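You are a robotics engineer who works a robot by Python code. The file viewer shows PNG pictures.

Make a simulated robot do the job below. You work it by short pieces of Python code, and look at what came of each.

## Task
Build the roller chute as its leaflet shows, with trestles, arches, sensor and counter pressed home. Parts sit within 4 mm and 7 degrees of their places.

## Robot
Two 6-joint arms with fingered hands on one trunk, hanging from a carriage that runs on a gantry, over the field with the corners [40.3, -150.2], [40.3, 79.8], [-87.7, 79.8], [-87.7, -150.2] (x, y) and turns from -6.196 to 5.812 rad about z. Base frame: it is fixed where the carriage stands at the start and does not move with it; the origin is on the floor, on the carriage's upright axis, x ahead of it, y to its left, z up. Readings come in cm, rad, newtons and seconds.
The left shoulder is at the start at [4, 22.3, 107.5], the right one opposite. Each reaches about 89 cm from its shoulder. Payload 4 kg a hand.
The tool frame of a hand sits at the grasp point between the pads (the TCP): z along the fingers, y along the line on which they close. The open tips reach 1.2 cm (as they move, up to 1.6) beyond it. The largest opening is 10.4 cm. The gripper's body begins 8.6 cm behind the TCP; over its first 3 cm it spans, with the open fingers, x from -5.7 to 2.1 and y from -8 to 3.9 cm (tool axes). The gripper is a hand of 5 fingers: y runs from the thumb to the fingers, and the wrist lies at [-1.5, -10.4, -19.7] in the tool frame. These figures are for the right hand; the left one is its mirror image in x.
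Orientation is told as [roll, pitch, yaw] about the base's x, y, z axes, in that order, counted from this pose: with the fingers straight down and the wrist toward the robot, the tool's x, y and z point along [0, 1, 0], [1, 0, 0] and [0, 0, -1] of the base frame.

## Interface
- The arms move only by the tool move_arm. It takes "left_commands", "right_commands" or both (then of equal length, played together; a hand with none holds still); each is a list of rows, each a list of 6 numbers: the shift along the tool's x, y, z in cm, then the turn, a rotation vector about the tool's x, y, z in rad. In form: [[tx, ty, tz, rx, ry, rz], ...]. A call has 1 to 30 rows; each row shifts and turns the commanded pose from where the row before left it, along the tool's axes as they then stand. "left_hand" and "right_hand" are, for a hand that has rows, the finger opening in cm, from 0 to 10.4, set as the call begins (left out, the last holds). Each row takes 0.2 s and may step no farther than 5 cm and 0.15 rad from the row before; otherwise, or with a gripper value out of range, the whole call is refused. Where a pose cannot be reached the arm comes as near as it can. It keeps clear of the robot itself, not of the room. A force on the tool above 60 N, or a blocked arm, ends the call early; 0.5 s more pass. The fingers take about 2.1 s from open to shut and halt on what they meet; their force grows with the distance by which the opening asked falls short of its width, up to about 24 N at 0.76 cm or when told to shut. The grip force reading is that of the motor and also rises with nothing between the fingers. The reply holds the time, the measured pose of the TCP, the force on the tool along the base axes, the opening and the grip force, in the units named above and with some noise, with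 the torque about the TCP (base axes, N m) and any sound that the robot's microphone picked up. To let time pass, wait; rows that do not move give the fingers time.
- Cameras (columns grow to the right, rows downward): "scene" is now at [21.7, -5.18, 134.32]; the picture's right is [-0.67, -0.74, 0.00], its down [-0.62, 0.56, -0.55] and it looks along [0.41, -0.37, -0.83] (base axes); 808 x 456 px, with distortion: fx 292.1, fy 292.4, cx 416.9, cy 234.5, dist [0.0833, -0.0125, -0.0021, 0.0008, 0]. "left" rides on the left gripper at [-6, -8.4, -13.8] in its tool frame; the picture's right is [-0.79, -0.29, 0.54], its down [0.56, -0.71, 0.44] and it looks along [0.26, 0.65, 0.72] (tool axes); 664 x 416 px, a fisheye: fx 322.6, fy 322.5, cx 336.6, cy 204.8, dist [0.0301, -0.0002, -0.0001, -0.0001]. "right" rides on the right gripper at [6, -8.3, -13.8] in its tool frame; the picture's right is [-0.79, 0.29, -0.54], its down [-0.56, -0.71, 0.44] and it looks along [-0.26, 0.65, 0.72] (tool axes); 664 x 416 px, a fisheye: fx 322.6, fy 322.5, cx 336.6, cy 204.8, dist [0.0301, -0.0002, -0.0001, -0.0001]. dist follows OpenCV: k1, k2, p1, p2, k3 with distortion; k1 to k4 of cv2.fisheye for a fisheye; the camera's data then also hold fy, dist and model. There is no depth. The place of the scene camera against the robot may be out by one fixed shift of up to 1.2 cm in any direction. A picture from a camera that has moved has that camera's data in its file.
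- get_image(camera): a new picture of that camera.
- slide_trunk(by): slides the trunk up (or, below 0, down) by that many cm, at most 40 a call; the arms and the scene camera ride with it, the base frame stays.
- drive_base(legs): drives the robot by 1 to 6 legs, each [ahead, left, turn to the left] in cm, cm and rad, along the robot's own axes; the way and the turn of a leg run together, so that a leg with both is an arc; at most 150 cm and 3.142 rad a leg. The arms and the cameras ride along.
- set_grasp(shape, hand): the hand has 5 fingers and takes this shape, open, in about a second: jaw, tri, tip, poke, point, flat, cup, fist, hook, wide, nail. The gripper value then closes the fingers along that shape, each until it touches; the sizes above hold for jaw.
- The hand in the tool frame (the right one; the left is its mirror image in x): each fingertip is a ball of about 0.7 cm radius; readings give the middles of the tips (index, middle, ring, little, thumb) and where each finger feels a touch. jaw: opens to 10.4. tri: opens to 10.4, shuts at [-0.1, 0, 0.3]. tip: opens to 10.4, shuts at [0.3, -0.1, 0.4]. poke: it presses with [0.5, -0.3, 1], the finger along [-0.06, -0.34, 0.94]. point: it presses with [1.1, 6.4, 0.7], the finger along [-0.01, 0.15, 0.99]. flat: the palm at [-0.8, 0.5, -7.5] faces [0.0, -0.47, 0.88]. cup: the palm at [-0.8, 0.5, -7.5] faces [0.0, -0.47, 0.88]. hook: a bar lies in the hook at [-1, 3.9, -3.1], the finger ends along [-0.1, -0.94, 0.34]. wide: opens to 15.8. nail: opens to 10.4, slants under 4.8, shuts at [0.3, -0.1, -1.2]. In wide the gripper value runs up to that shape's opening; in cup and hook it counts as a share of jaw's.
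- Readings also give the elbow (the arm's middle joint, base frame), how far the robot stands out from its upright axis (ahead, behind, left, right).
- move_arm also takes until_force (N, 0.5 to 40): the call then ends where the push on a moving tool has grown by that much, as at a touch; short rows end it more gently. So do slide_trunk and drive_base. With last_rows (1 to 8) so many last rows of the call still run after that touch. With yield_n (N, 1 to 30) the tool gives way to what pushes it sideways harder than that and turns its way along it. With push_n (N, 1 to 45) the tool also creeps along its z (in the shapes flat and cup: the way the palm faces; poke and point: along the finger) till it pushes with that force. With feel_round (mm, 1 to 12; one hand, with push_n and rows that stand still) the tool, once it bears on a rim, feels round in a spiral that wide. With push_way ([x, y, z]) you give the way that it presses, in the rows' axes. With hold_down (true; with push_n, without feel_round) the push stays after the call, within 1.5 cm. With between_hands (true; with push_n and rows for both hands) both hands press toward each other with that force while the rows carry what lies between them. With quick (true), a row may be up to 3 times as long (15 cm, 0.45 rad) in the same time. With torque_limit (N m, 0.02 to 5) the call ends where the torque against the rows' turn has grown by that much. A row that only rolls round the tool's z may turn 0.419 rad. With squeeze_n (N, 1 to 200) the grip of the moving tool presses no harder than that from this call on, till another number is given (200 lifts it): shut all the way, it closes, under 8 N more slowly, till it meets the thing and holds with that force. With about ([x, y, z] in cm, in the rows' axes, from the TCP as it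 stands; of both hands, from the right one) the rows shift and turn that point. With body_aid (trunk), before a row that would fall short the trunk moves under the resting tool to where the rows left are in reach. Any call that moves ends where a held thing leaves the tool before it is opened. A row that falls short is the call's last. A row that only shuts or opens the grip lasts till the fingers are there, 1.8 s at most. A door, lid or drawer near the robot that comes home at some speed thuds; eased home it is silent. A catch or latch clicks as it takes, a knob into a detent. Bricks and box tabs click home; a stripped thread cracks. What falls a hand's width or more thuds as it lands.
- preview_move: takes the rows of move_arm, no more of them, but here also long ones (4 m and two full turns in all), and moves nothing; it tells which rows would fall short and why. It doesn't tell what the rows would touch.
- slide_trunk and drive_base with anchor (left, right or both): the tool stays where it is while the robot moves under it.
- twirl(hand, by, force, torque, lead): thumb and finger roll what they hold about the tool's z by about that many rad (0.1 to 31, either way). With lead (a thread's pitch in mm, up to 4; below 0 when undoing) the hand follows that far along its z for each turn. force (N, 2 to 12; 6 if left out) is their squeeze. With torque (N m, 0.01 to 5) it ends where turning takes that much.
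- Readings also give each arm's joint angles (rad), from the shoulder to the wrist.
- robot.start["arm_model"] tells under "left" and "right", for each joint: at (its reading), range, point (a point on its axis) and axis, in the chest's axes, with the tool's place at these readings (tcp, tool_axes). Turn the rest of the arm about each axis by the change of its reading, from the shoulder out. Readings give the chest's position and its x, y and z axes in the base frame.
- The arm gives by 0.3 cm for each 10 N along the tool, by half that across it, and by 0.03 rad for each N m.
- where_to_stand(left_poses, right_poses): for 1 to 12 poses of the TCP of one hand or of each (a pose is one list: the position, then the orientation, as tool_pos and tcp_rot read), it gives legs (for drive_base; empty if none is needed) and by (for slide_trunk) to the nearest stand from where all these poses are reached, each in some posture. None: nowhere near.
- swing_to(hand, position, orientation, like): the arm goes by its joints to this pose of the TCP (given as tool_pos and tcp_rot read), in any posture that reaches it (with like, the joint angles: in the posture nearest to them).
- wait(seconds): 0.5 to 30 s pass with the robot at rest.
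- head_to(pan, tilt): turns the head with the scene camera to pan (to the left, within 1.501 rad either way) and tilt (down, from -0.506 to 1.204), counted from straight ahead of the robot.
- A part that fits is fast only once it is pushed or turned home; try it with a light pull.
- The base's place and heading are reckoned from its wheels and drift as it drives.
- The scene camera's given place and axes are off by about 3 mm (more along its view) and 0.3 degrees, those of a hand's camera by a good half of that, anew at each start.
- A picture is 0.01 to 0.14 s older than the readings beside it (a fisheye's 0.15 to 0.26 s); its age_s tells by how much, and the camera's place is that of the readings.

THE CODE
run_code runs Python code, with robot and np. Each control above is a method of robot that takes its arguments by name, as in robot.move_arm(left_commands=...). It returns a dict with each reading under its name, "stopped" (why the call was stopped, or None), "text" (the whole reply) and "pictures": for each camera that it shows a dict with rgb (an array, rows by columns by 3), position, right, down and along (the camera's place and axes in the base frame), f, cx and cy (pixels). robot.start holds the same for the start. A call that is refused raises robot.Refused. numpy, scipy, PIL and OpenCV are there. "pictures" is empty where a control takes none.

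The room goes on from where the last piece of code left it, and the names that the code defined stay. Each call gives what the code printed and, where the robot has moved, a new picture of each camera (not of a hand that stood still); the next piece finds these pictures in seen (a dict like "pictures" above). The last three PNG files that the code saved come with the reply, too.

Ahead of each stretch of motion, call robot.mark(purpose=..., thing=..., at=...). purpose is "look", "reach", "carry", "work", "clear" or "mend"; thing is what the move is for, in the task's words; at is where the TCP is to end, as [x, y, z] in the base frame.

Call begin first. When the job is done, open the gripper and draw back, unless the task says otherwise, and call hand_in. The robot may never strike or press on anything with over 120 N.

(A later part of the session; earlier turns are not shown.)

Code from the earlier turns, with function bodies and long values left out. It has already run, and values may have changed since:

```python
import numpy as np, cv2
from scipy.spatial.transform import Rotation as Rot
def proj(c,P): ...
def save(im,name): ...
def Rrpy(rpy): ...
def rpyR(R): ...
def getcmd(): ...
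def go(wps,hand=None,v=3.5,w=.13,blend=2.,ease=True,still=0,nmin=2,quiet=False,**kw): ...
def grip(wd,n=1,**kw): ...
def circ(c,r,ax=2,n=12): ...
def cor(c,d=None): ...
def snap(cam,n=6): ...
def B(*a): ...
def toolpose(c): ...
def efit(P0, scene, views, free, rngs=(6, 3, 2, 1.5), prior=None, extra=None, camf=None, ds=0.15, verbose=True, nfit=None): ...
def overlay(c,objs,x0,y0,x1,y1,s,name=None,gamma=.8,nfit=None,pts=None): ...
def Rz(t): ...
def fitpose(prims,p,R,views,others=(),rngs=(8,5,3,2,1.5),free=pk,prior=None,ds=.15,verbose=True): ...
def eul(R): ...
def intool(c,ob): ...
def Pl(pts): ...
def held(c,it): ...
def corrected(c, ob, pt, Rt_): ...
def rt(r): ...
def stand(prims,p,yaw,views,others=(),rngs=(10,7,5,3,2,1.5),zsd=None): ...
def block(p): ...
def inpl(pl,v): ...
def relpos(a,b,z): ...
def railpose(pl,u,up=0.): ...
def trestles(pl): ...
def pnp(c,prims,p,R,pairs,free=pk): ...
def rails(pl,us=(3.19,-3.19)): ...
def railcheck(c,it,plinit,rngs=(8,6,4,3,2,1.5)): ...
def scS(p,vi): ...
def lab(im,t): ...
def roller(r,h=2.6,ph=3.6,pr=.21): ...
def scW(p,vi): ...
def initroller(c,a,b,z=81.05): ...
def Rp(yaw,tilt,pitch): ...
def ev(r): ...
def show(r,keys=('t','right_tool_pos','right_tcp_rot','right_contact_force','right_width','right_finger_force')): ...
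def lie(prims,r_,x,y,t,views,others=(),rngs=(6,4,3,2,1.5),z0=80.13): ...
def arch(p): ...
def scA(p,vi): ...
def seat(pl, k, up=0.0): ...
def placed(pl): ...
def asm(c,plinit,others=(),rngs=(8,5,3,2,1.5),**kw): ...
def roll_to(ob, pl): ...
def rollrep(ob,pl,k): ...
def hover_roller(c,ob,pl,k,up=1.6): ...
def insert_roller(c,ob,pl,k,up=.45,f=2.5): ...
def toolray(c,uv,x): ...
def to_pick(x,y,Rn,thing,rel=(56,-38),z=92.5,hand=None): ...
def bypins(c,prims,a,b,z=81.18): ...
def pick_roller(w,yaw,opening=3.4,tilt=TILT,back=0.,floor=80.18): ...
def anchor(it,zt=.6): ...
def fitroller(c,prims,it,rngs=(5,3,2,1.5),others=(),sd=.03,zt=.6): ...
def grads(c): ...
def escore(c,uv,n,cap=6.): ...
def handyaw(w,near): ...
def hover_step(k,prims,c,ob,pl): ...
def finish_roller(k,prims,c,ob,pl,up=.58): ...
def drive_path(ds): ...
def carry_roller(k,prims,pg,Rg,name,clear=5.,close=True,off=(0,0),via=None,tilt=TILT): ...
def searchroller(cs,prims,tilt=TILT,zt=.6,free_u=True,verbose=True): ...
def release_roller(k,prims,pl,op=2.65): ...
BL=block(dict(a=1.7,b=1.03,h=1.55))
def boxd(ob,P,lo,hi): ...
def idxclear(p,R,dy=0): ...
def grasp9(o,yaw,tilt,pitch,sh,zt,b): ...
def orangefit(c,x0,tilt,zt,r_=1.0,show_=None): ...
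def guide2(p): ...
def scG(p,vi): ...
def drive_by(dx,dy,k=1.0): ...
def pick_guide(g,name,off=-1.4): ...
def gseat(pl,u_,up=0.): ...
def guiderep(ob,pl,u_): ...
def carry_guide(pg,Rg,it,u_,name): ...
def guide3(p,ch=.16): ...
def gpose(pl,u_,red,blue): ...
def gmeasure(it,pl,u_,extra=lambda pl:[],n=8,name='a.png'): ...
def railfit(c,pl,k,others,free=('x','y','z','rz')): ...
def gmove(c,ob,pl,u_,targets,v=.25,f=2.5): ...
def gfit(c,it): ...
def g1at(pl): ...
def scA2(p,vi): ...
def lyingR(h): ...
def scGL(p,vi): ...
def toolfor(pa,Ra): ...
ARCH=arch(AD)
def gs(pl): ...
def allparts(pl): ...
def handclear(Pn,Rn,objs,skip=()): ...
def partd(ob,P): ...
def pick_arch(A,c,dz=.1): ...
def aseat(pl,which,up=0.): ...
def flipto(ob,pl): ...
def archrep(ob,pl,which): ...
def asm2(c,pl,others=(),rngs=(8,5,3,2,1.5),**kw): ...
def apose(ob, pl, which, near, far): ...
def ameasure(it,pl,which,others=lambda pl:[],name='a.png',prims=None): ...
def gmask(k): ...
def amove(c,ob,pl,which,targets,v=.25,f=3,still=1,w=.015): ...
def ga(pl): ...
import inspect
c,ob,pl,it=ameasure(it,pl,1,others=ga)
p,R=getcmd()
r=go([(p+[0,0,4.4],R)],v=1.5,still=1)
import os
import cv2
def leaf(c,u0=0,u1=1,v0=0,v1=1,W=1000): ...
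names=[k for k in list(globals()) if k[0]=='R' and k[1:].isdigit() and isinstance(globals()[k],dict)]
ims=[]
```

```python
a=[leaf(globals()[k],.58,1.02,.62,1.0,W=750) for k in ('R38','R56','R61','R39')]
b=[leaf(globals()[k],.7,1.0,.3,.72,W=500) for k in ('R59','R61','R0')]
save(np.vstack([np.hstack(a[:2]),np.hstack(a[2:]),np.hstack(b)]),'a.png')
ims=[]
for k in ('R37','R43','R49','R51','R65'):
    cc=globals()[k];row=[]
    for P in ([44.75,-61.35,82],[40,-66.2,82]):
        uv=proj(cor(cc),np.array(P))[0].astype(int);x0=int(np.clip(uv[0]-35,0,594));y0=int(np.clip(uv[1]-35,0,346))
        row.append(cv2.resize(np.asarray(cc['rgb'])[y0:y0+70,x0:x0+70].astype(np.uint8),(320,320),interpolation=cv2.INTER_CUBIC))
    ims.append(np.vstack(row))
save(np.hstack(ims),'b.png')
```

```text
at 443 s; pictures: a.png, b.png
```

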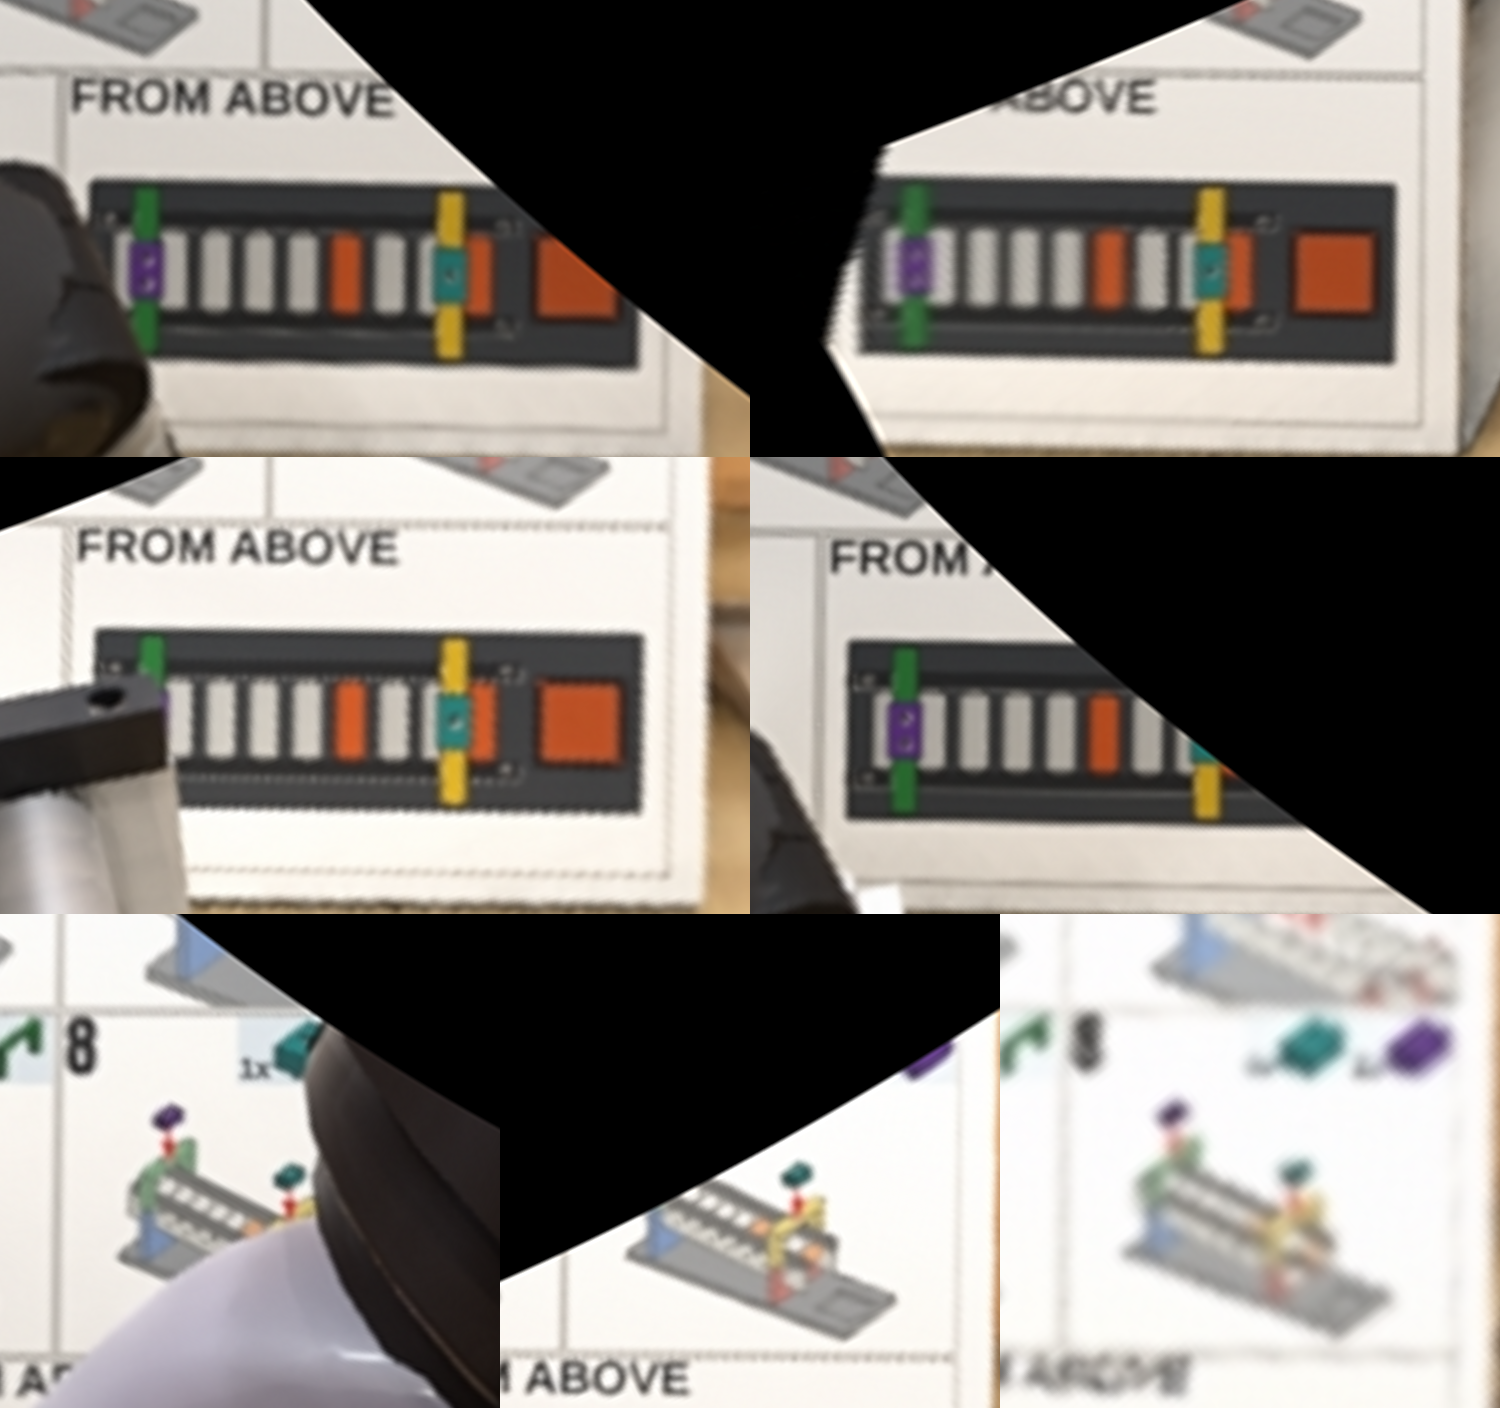

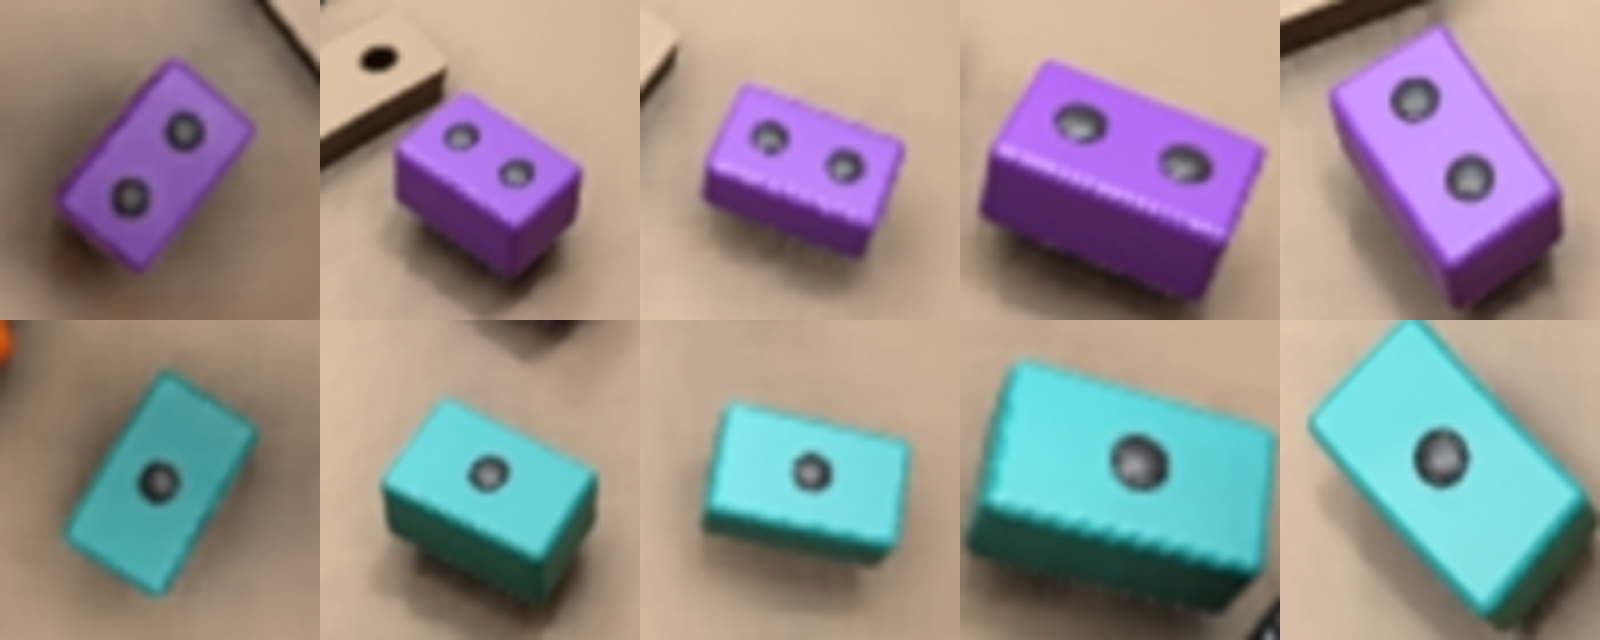

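```python
def ya(pl): return [(ARCH,)+aseat(pl,1)]
Rn=Rrpy([0,-.07,.18])
c=to_pick(44.75,-61.35,Rn,'purple block',z=98,hand=4.2)
r=go([(np.array([44.75,-61.35,86.5]),Rn)],v=3,still=1)
c=snap('right',8);R67=c
PB=stand(BL,np.array([44.75,-61.35,81.07]),1.75,[c],rngs=(12,8,5,3,2,1.5),zsd=.15);print(PB[1],eul(PB[2]))
uv=proj(cor(c),PB[1]+[0,0,.8])[0].astype(int)
_=overlay(c,[PB],uv[0]-50,uv[1]-50,uv[0]+50,uv[1]+50,9,'a.png',nfit=5)
```

```text
t=446.0; tool_pos=[47.67, -6.25, 97.76]; tcp_rot=[0.002, -0.067, 0.173]; contact_force=[-0.3, -0.3, -0.9]; width=4.03; finger_force=0.1
t=449.5; tool_pos=[45.23, -61.97, 97.91]; tcp_rot=[0.0, -0.067, 0.175]; contact_force=[-0.2, 0.4, 0.3]; width=4.03; finger_force=0.0
t=451.3; tool_pos=[44.65, -61.26, 86.34]; tcp_rot=[0.002, -0.067, 0.175]; contact_force=[0.1, -0.1, 0.2]; width=4.06; finger_force=0.0
n 92 rms 0.37 | x=-0.044(0.070) y=0.041(0.022) z=-0.007(0.114) rz=-0.022(0.012)
[ 44.706 -61.309  81.063] [0.    0.    1.728]
Traceback (most recent call last):
  File "code189", line 8, in <module>
    _=overlay(c,[PB],uv[0]-50,uv[1]-50,uv[0]+50,uv[1]+50,9,'a.png',nfit=5)
  File "code26", line 136, in overlay
    ok,Pw,T,cn=visible(c,objs,k,.08)
               ~~~~~~~^^^^^^^^^^^^^^
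  File "code26", line 78, in visible
    prims,p,R=objs[k];o=R.T@(c['position']-p);P,T,cn,ids,N=edge_pts(prims,o,ds=ds);ok=np.ones(len(P),bool)
              ~~~~^^^
IndexError: list index out of range
at 451 s; pictures: scene, right, left
```

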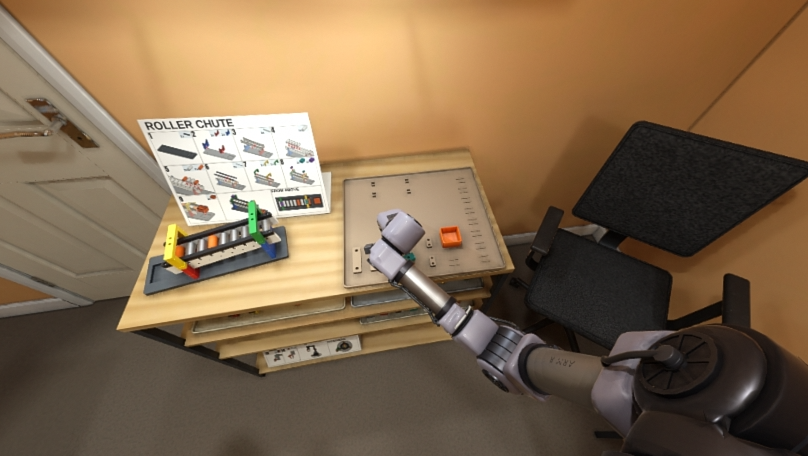

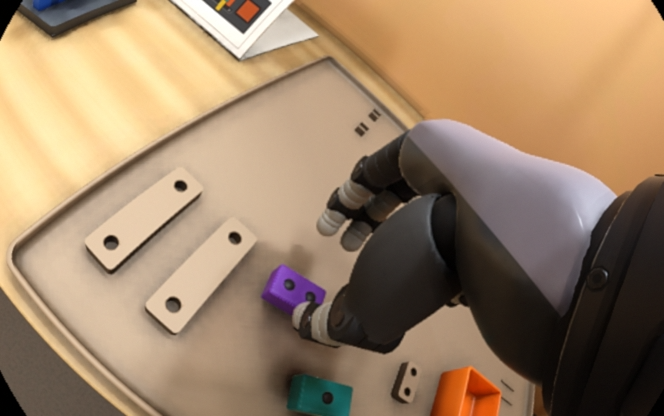

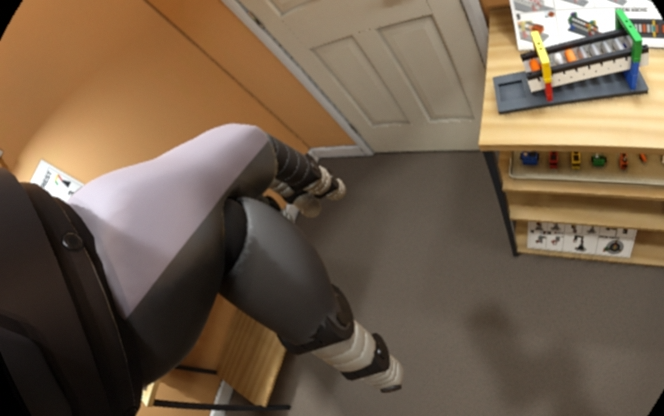

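```python
def blk(q,n):
    L=[Pl(circ([k*q['s'],0,q['h']+q['lz']],q['r'],2,16)) for k in ((-1,1) if n==2 else (0,))]
    return [B(-q['a'],q['a'],-q['b'],q['b'],0,q['h'])]+L
def blkfit(n,P,yaw,names):
    V=[globals()[k] for k in names]
    q=dict(a=1.7,b=1.03,h=1.55,s=.72,r=.33,lz=0.02,yaw=yaw,z=81.07)
    for i,v in enumerate(V):
        o=fitpose(blk(q,n),np.array(P),Rz(yaw),[v],free=('x','y'),rngs=(12,8,5,3),verbose=False);q['x%d'%i],q['y%d'%i]=o[1][:2]
    sc=lambda q,i:[(blk(q,n),np.array([q['x%d'%i],q['y%d'%i],q['z']]),Rz(q['yaw']))]
    q=efit(q,sc,V,['a','b','h','r','lz','yaw']+(['s'] if n==2 else [])+[a+str(i) for i in range(len(V)) for a in 'xy'],rngs=(3,2,1.5,1.5),ds=.06)
    ims=[]
    for i,v in enumerate(V):
        o=sc(q,i);uv=proj(cor(v),o[0][1]+[0,0,.8])[0].astype(int);x0=int(np.clip(uv[0]-40,0,584));y0=int(np.clip(uv[1]-40,0,336))
        ims.append(overlay(v,o,x0,y0,x0+80,y0+80,5,None))
    return q,np.hstack(ims)
qp,i1=blkfit(2,[44.75,-61.35,81.07],1.74,['R43','R51','R65','R67'])
qt,i2=blkfit(1,[40,-66.2,81.07],1.875,['R43','R51','R65','R67'])
save(np.vstack([i1,i2]),'a.png')
```

```text
n 1473 rms 0.30 | a=1.758(0.005) b=1.045(0.005) h=1.453(0.014) r=0.383(0.005) lz=0.039(0.012) yaw=1.742(0.003) s=0.797(0.007) x0=44.623(0.010) y0=-61.629(0.014) x1=44.683(0.012) y1=-61.433(0.007) x2=44.831(0.007) y2=-61.230(0.011) x3=44.750(0.009) y3=-61.370(0.008)
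n 1322 rms 0.31 | a=1.737(0.005) b=1.032(0.004) h=1.472(0.018) r=0.382(0.006) lz=0.048(0.017) yaw=1.876(0.003) x0=39.976(0.009) y0=-66.451(0.013) x1=40.013(0.011) y1=-66.232(0.006) x2=40.212(0.006) y2=-66.061(0.009) x3=40.079(0.009) y3=-66.168(0.011)
at 451 s; pictures: a.png
```

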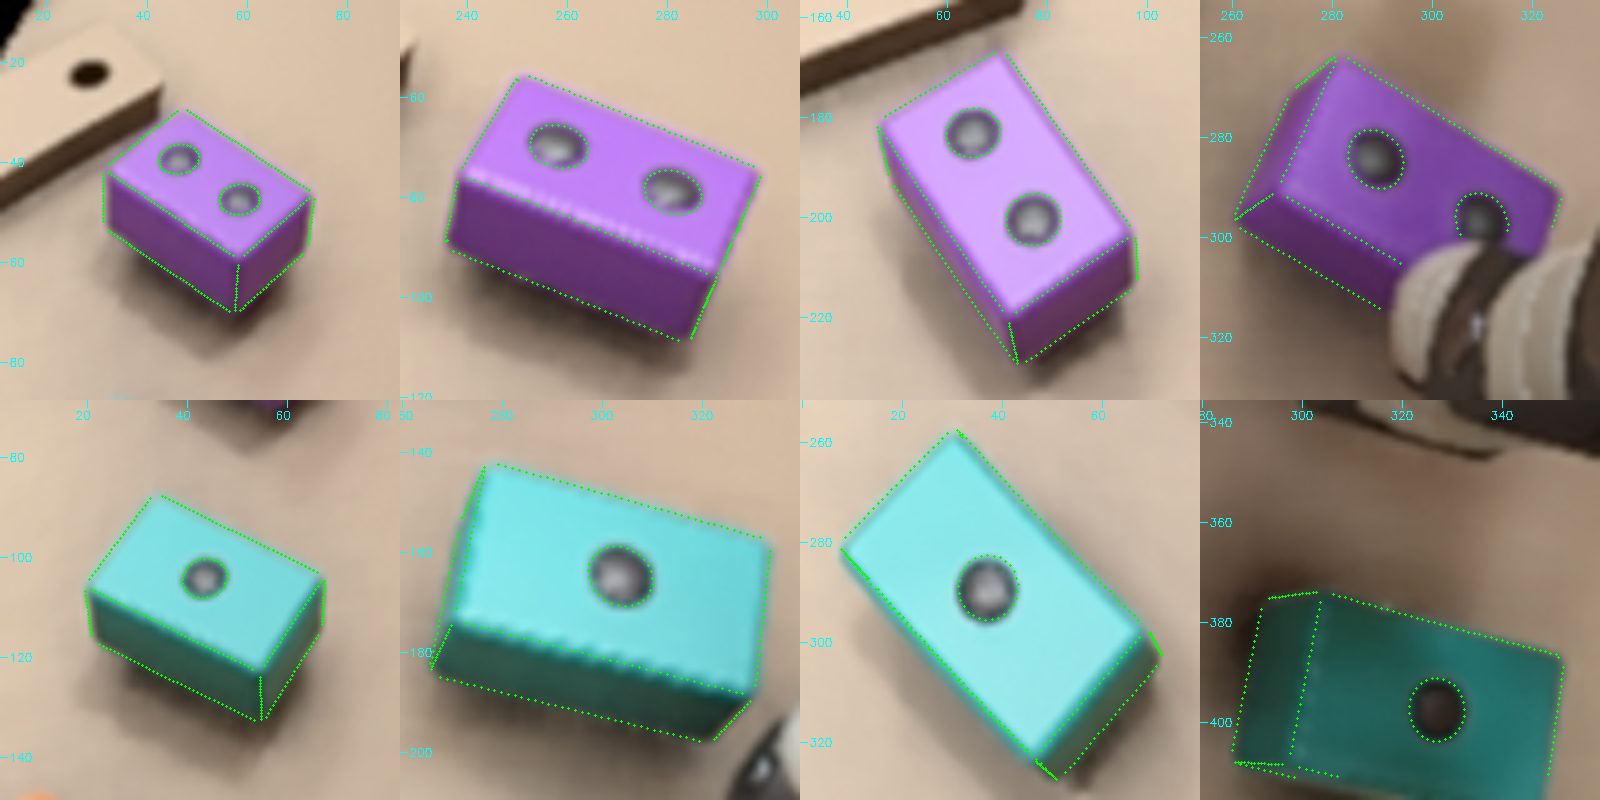

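```python
BQ=dict(a=1.75,b=1.04,h=1.46,s=.8,r=.383,lz=.04);PUR=blk(BQ,2);TEA=blk(BQ,1)
def at_block(A,c,dz=0.,hand=3.1):
    Ra=Rrpy([0,-.07,handyaw(A,rpyR(getcmd()[1])[2])]);F=Rrpy([0,0,rpyR(Ra)[2]])
    pg=A[1]+F@[.0,.1,0]+[0,0,1.25+dz]+(getcmd()[0]-toolpose(c)[0])*[.5,.5,1]
    r=go([(pg+[0,0,1.6],Ra),(pg,Ra)],v=.9,until_force=3,blend=0,hand=hand);print(r.get('right_touch'),r['right_fingertips'])
    c=snap('right',8);A=stand(A[0],A[1],eul(A[2])[2],[c],rngs=(6,4,3,2,1.5),zsd=.05);print('mid in tool',intool(c,(0,inpl(A,[0,0,.73]),A[2]))[0],eul(A[2]))
    return c,A
def show1(c,objs,P,h=45,s=10,name='a.png',nfit=None):
    uv=proj(cor(c),np.array(P))[0].astype(int);x0=int(np.clip(uv[0]-h,0,664-2*h));y0=int(np.clip(uv[1]-h,0,416-2*h))
    return overlay(c,objs,x0,y0,x0+2*h,y0+2*h,s,name,gamma=.7,nfit=nfit)
PB=stand(PUR,np.array([44.75,-61.37,81.07]),1.742,[c],rngs=(3,2,1.5),zsd=.03)
robot.mark(purpose='reach',thing='purple block',at=[44.75,-61.37,82.3])
c,PB=at_block(PB,c);_=show1(c,[PB],PB[1])
```

```text
n 116 rms 0.30 | x=-0.006(0.021) y=0.007(0.012) z=0.003(0.029) rz=-0.005(0.011)
t=453.4; tool_pos=[44.96, -61.52, 82.56]; tcp_rot=[0.002, -0.067, 0.166]; contact_force=[0.9, -0.1, 0.5]; width=2.92; finger_force=0.1
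None [[0.73, 2.16, 0.53], [-0.99, 2.32, 0.43], [-2.63, -0.62, -5.5], [-4.15, -1.02, -6.18], [0.02, -2.33, 0.31]]
n 99 rms 0.32 | x=-0.003(0.036) y=-0.080(0.014) z=0.004(0.045) rz=0.001(0.011)
mid in tool [-0.022 -0.261  0.7  ] [0.    0.    1.738]
at 453 s; pictures: scene, right, a.png
```

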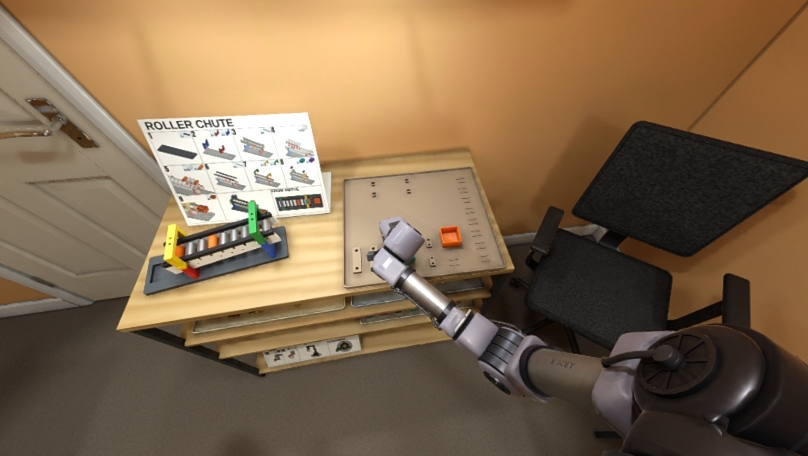

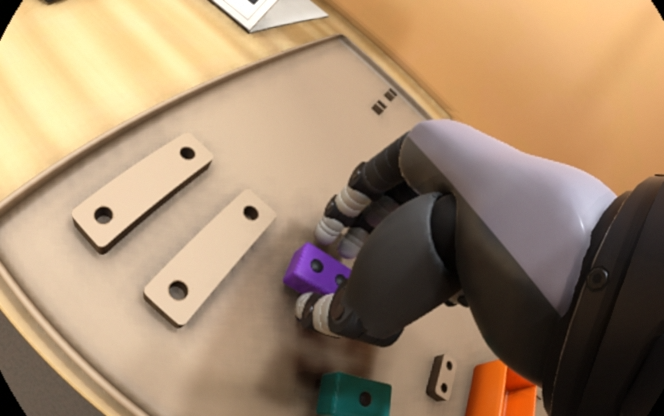

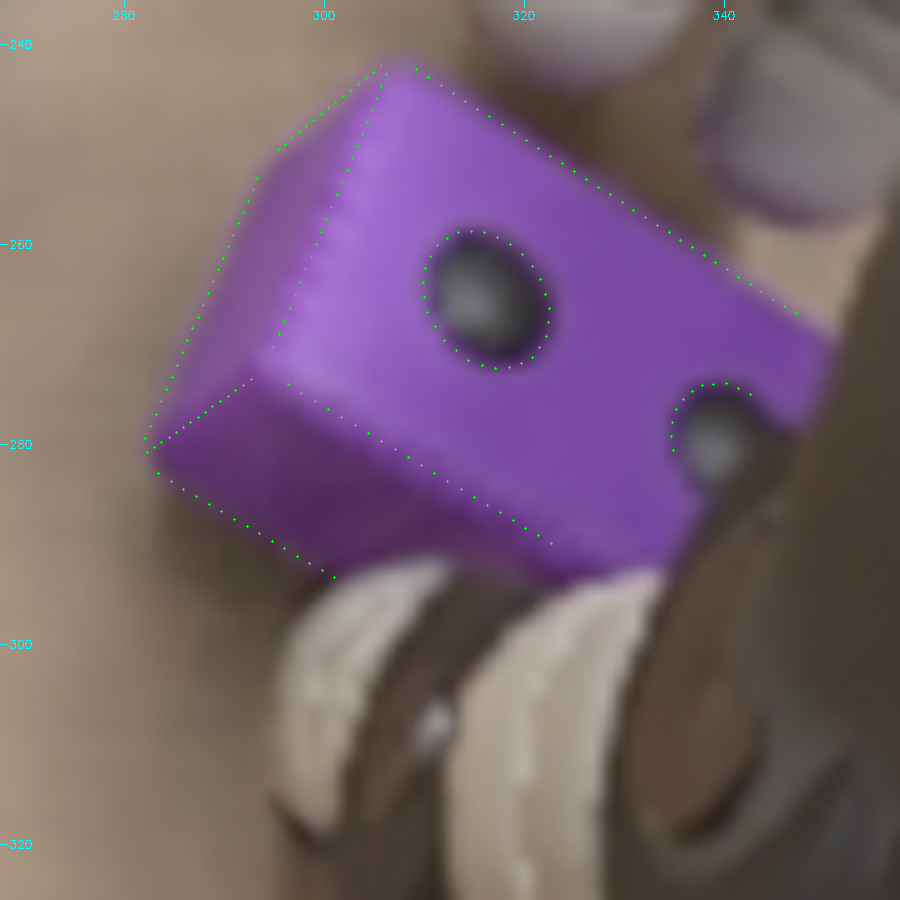

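```python
p,R=getcmd()
r=go([(p+R@[0,-.17,.2],R)],v=.3,ease=False,blend=0)
grip(0,squeeze_n=4)
c=snap('right',8);ob=fitpose(PUR,PB[1],PB[2],[c],rngs=(6,4,3,2,1.5),ds=.06);print(intool(c,(0,inpl(ob,[0,0,.73]),ob[2]))[0],eul(ob[2]));_=show1(c,[ob],ob[1])
```

```text
t=454.1; tool_pos=[44.7, -61.4, 82.24]; tcp_rot=[0.002, -0.067, 0.166]; contact_force=[0.5, 0.8, 0.1]; width=2.92; finger_force=0.1
t=455.2; tool_pos=[44.71, -61.39, 82.26]; tcp_rot=[0.002, -0.067, 0.166]; contact_force=[-0.4, -0.1, 0.0]; width=1.74; finger_force=4.3
[[0.72, 1.53, 0.42], [-0.91, 1.61, 0.38], [-2.66, -0.72, -5.73], [-4.22, -0.99, -6.4], [-0.07, -1.74, 0.24]] [('right_touch', [[0.65, 0.98, 0.32], [-0.98, 1.0, 0.42], None, None, [-0.04, -1.25, 0.32]])]
n 221 rms 0.31 | x=-0.015(0.068) y=0.148(0.018) z=0.003(0.081) rx=-0.021(0.009) ry=0.026(0.014) rz=-0.027(0.008)
[-0.013 -0.116  0.437] [0.029 0.017 1.711]
at 455 s; pictures: scene, right, a.png
```

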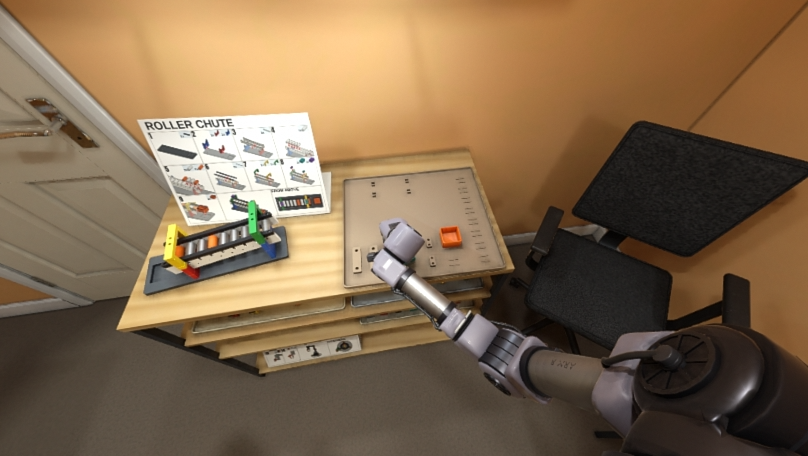

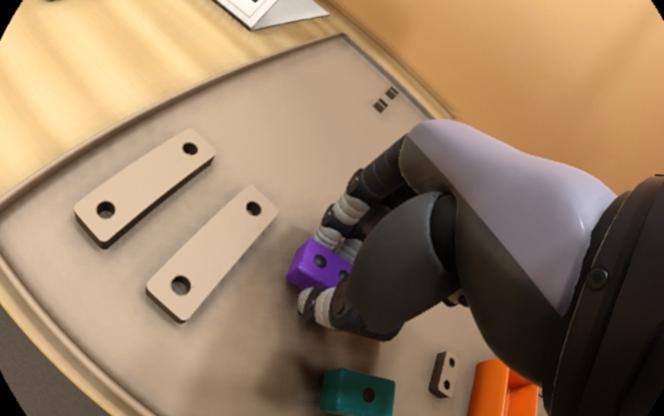

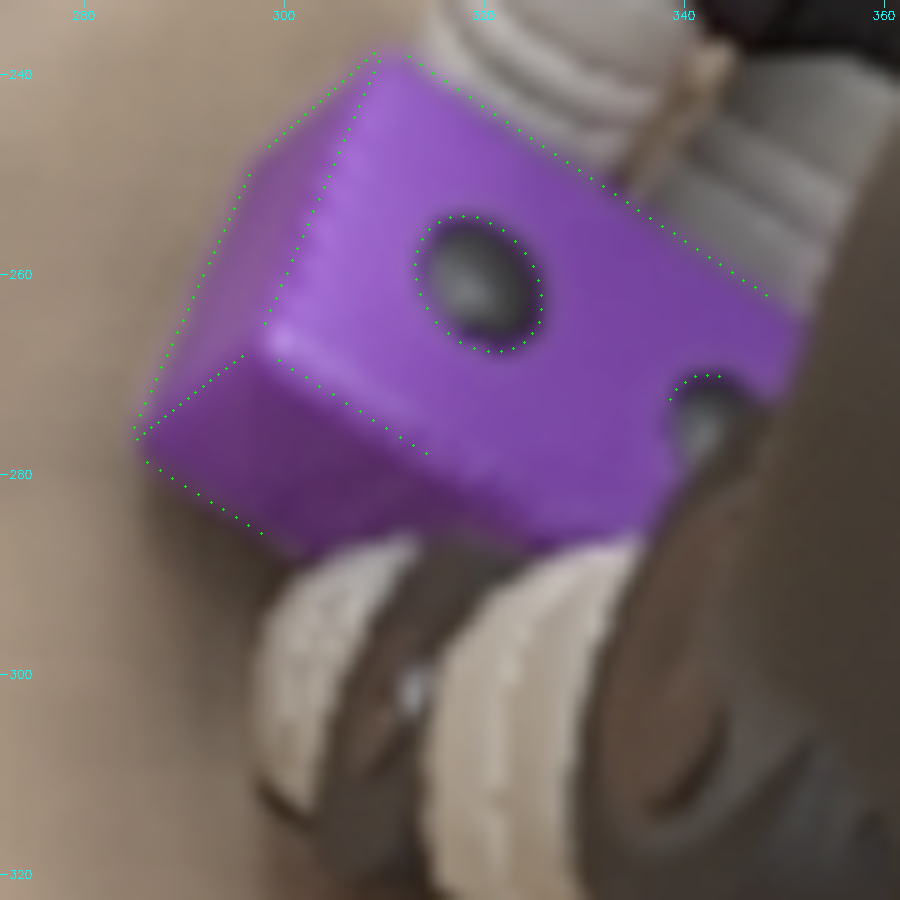

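```python
def bseat(pl,which,up=0.): return aseat(pl,which,5.48+up)
def carry_block(which,thing,z,pl):
    s,_=bseat(pl,which);robot.mark(purpose='carry',thing=thing,at=[float(s[0]),float(s[1]),float(s[2]+1.2)])
    p,R=getcmd();Rn=Rrpy([0,-.07,1.765]);ph=relpos(56,-38,z)
    r=go([(p+[0,0,2.],R),(ph,Rn)],v=2.5,w=.14,hand=0,squeeze_n=200);print(r.get('right_touch'))
    r=drive_by(s[0]-ph[0],s[1]-ph[1]);return r
it=intool(c,ob);PLY=pl
r=carry_block(0,'purple block',99.,pl)
s,_=bseat(pl,0);r=go([(s+[0,0,3.9],getcmd()[1])],v=1.,still=1)
c=snap('right',8);R68=c
ob=fitpose(PUR,*held(c,it),[c],rngs=(6,4,3,2,1.5),ds=.06);it=intool(c,ob);print(it[0],eul(ob[2]))
A=fitpose(ARCH,*aseat(pl,0),[c],[ob]+allparts(pl),rngs=(14,10,7,5,3,2,1.5),free=('x','y','z','rz'),ds=.08);print(A[1],eul(A[2]))
_=overlay(c,[ob,A]+allparts(pl),160,170,410,416,5,'a.png',gamma=.7,nfit=2)
```

```text
t=459.2; tool_pos=[44.83, -61.93, 98.79]; tcp_rot=[-0.001, -0.071, 1.76]; contact_force=[-0.1, 0.1, 0.1]; width=1.32; finger_force=23.4
[[0.74, 1.03, 0.38], [-1.0, 1.03, 0.39], None, None, [-0.01, -1.17, 0.32]]
t=461.7; tool_pos=[51.94, -26.56, 98.6]; tcp_rot=[-0.001, -0.071, 1.762]; contact_force=[0.4, -0.7, -0.9]; width=1.38; finger_force=24.1
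t=463.0; tool_pos=[51.99, -26.88, 98.27]; tcp_rot=[-0.001, -0.071, 1.762]; contact_force=[-0.3, 0.0, -0.3]; width=1.38; finger_force=23.5
n 230 rms 0.36 | x=-0.034(0.018) y=0.079(0.070) z=0.086(0.081) rx=0.000(0.012) ry=-0.044(0.009) rz=-0.017(0.009)
[-0.007 -0.095  1.084] [ 0.031  0.064 -2.993]
n 552 rms 0.39 | x=-0.094(0.006) y=-0.113(0.019) z=0.207(0.045) rz=0.006(0.003)
[ 51.855 -26.772  88.986] [0.    0.    0.183]
at 463 s; pictures: scene, right, left, a.png
```

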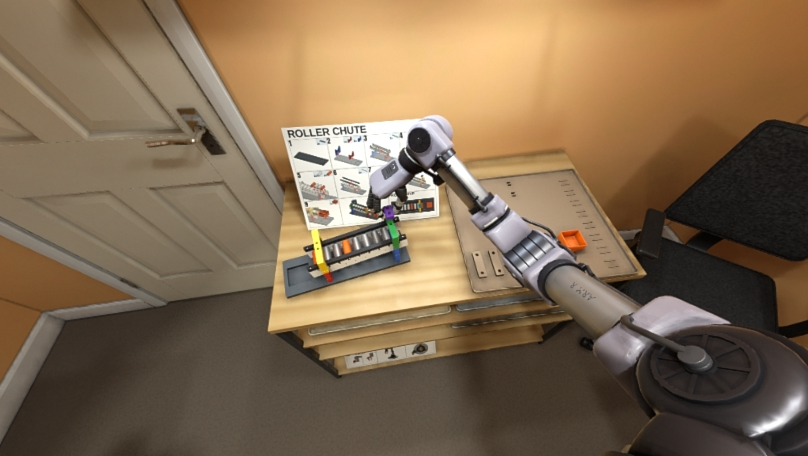

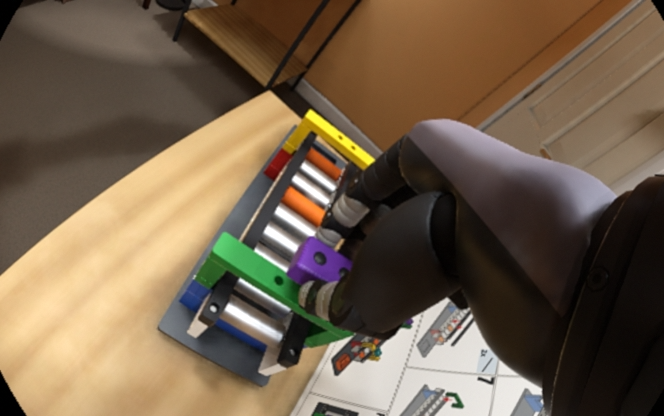

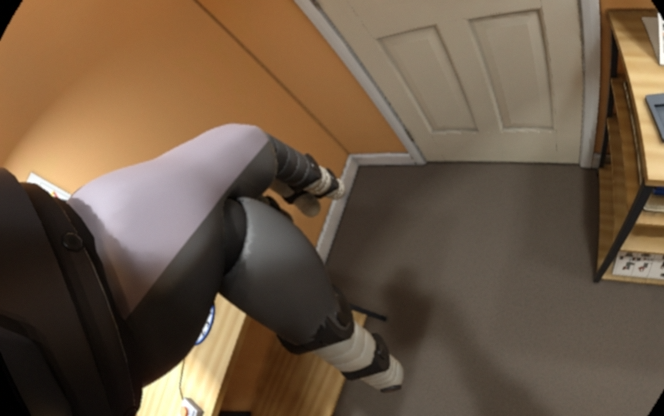

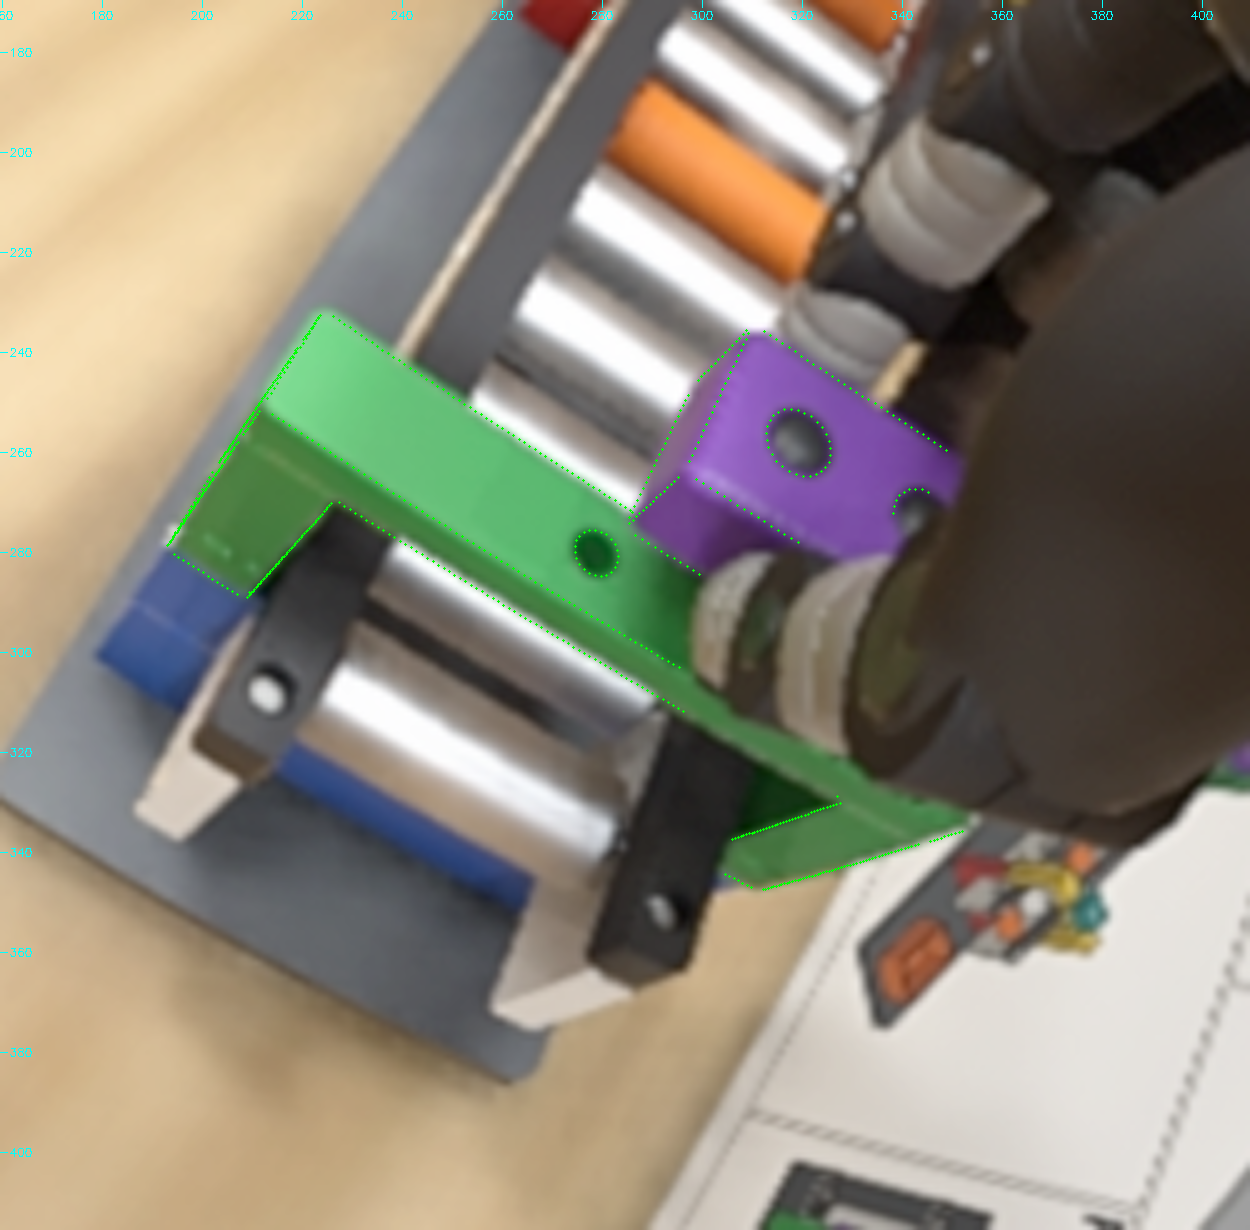

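```python
def brep(ob,A):
    o=flipto(ob,A);s=inpl(A,[0,0,5.48]);Rs=A[2]
    e=[Rs.T@(inpl(o,[k*.9,0,-.9])-s)-[k*.9,0,0] for k in (-1,1)]
    print('  near peg tip',e[0],' far peg tip',e[1],' body',Rs.T@(o[1]-s),' rel rpy',eul(Rs.T@o[2]));return e
def bmeasure(prims,it,A,pl,name='a.png',others=(),sd=.02):
    c=snap('right',10)
    ob=fitpose(prims,*held(c,it),[c],rngs=(4,3,2,1.5),ds=.05,prior={'rx':(0,sd),'ry':(0,sd),'rz':(0,sd)});it=intool(c,ob)
    A=fitpose(ARCH,A[1],A[2],[c],[ob]+allparts(pl)+list(others),rngs=(8,6,4,3,2,1.5),free=('x','y','z','rz'),ds=.06)
    print(it[0],A[1],eul(A[2])[2]);brep(ob,A);show1(c,[ob,A]+allparts(pl),ob[1]+[-1.,0,0],h=55,s=9,name=name,nfit=2)
    return c,ob,A,it
def bmove(c,ob,A,targets,v=.25,f=3,still=1,w=.03):
    Rs=A[2]@(Rz(np.pi) if ob[2][:,0]@A[2][:,0]<0 else np.eye(3))
    W=[corrected(c,ob,inpl(A,np.array(t,float)+[0,0,5.48]),Rs) for t in targets]
    r=go(W,v=v,w=w,until_force=f,ease=False,blend=0,still=still);print('torque',r.get('right_torque'),[l for l in r['text'].split('\n') if 'heard' in l]);return r
c,ob,A,it=bmeasure(PUR,it,A,pl,sd=1.)
print(eul(it[1]@np.diag([1,-1,-1])))
```

```text
n 276 rms 0.35 | x=-0.000(0.016) y=0.006(0.062) z=-0.007(0.072) rx=-0.000(0.011) ry=0.001(0.009) rz=0.001(0.008)
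n 738 rms 0.39 | x=0.001(0.005) y=0.001(0.017) z=-0.003(0.039) rz=-0.000(0.002)
[-0.008 -0.09   1.091] [ 51.856 -26.771  88.984] 0.18274049456021266
  near peg tip [ 0.342 -0.119  1.875]  far peg tip [ 0.337 -0.179  1.987]  body [ 0.284 -0.119  2.829]  rel rpy [-0.031 -0.062 -0.033]
[ 0.102 -0.063  0.037]
at 463 s; pictures: a.png
```

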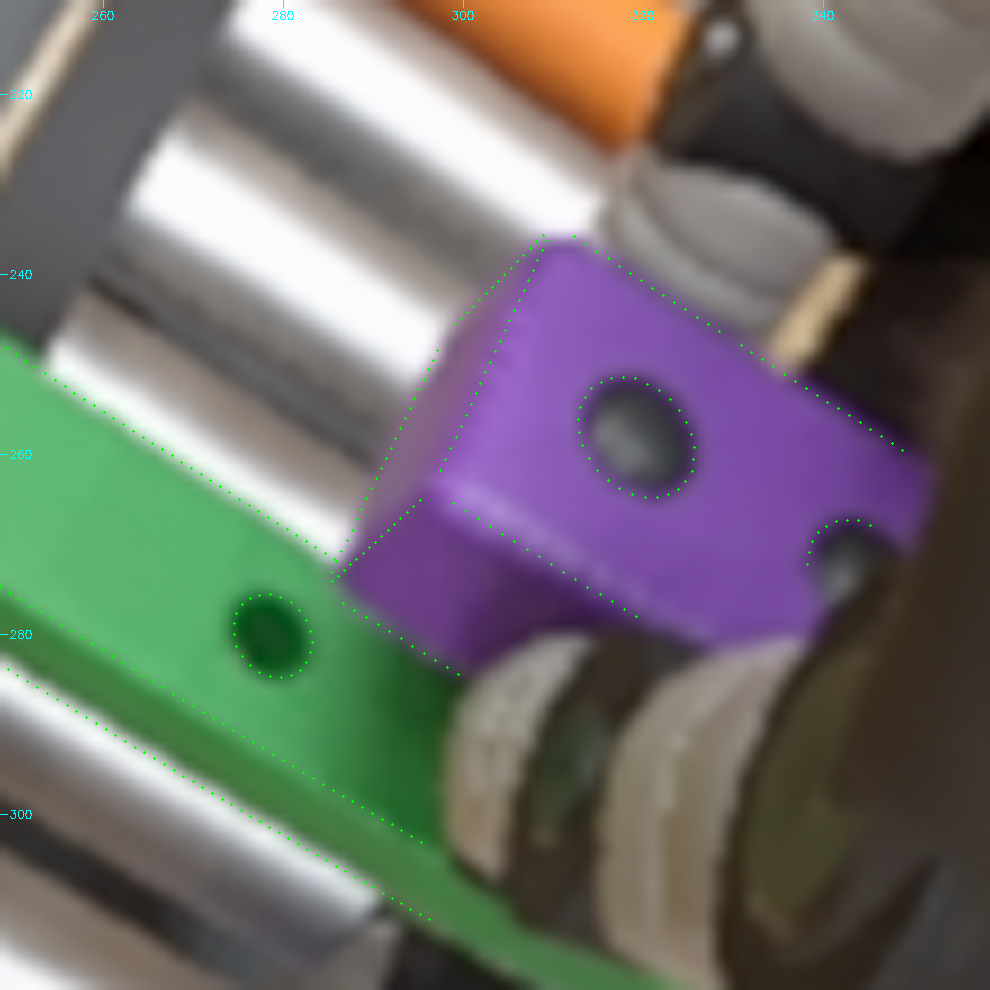

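```python
ob=fitpose(PUR,ob[1],Rot.from_rotvec(A[2][:,1]*.03).as_matrix()@ob[2],[c],rngs=(3,2,1.5),ds=.05,free=('x','y','z'));it=intool(c,ob);brep(ob,A)
r=bmove(c,ob,A,[(0,0,1.7),(0,0,1.3)],v=.45)
c,ob,A,it=bmeasure(PUR,it,A,pl,sd=.03)
```

```text
n 278 rms 0.40 | x=-0.038(0.016) y=-0.012(0.052) z=-0.011(0.068)
  near peg tip [ 0.274 -0.123  1.89 ]  far peg tip [ 0.273 -0.183  1.948]  body [ 0.245 -0.124  2.818]  rel rpy [-0.032 -0.032 -0.033]
t=464.4; tool_pos=[51.75, -26.89, 96.93]; tcp_rot=[0.031, -0.106, 1.795]; contact_force=[0.4, 0.3, -0.4]; width=1.39; finger_force=24.2
torque [0.01, 0.02, 0.02] []
n 282 rms 0.32 | x=0.044(0.012) y=-0.018(0.059) z=0.049(0.067) rx=0.008(0.010) ry=-0.035(0.008) rz=-0.004(0.007)
n 630 rms 0.41 | x=0.000(0.005) y=-0.064(0.018) z=0.142(0.041) rz=0.010(0.003)
[-0.006 -0.117  1.049] [ 51.856 -26.835  89.125] 0.19309764012923875
  near peg tip [ 0.051 -0.07   0.295]  far peg tip [ 0.05  -0.093  0.353]  body [ 0.022 -0.082  1.224]  rel rpy [ 0.002 -0.032 -0.013]
at 464 s; pictures: scene, right, a.png
```

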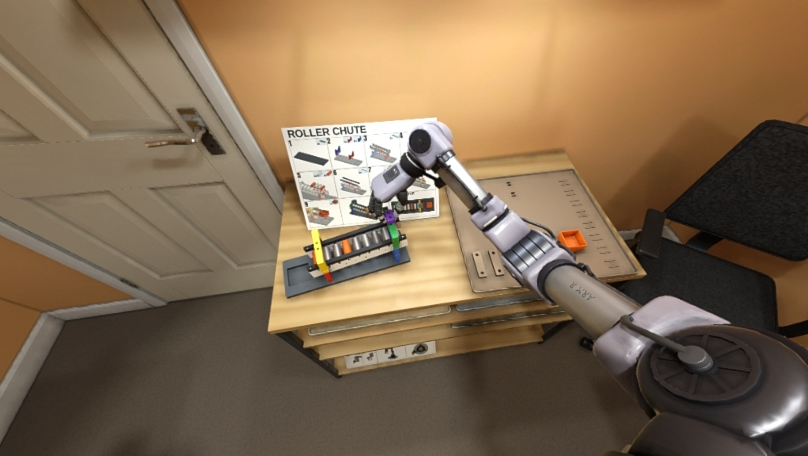

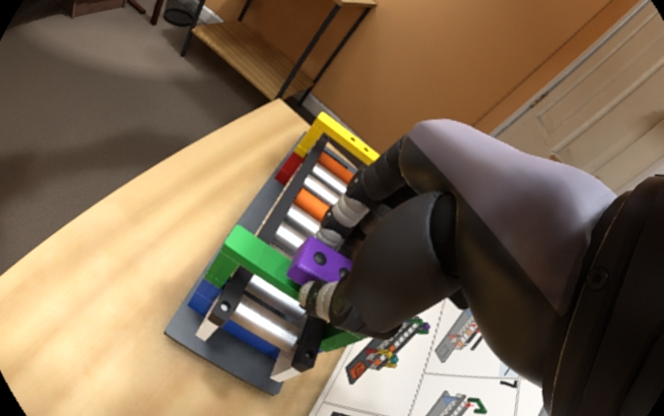

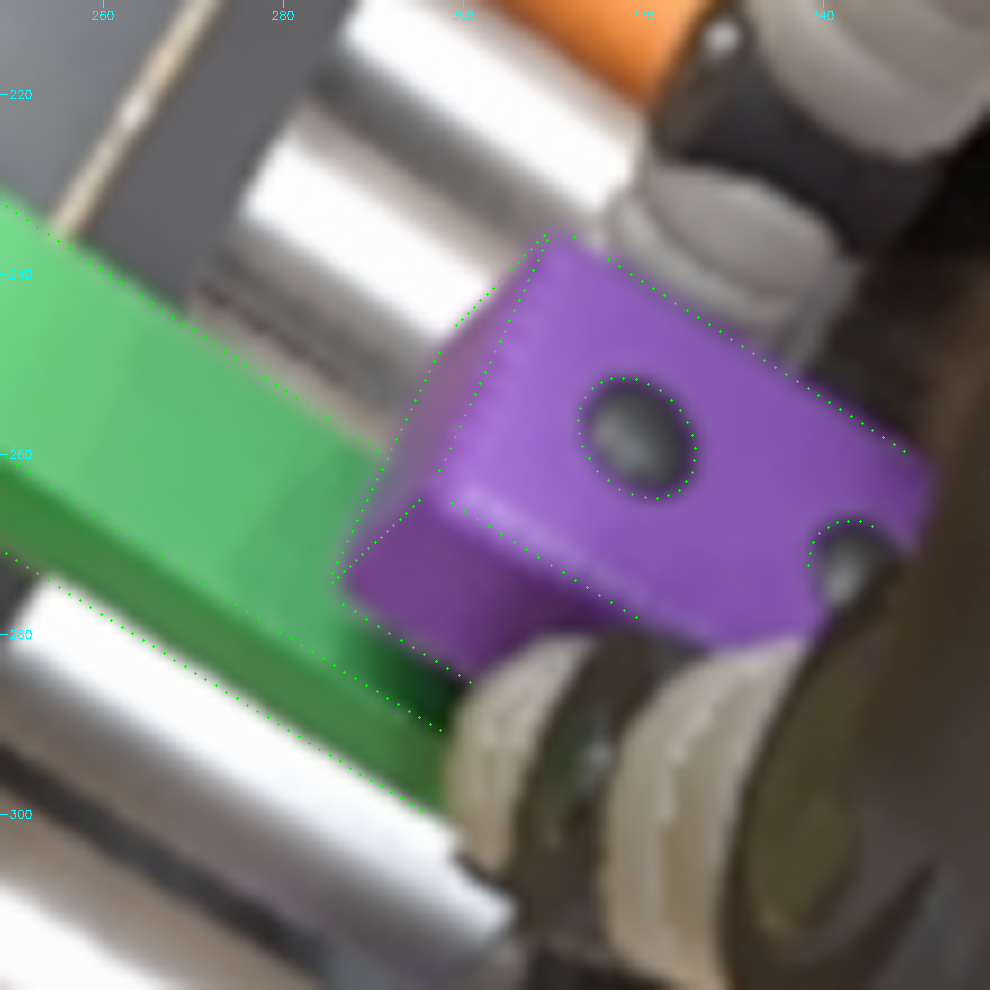

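```python
r=bmove(c,ob,A,[(0,0,.95),(0,0,.6),(0,0,.1)],v=.15,f=3,w=.015)
c,ob,A,it=bmeasure(PUR,it,A,pl,sd=.03)
```

```text
t=466.0; tool_pos=[51.68, -26.64, 96.35]; tcp_rot=[0.057, -0.103, 1.802]; contact_force=[-1.1, -0.4, 1.5]; width=1.4; finger_force=24.0
   >> ["stopped in row 6 (right hand): the force on the tool changed by as much as was asked; the commanded pose now lies on the row's line, as far along as the tool got"]
torque [0.03, -0.01, -0.02] []
n 264 rms 0.33 | x=0.068(0.012) y=0.013(0.065) z=0.012(0.074) rx=0.005(0.011) ry=0.003(0.008) rz=0.036(0.008)
n 540 rms 0.36 | x=0.013(0.005) y=0.060(0.018) z=-0.175(0.042) rz=-0.008(0.003)
[-0.074 -0.118  1.033] [ 51.869 -26.775  88.951] 0.18534324278877481
  near peg tip [ 0.151  0.019 -0.012]  far peg tip [ 0.15   0.088 -0.003]  body [0.146 0.052 0.892]  rel rpy [ 0.002 -0.005  0.038]
at 466 s; pictures: scene, right, a.png
```

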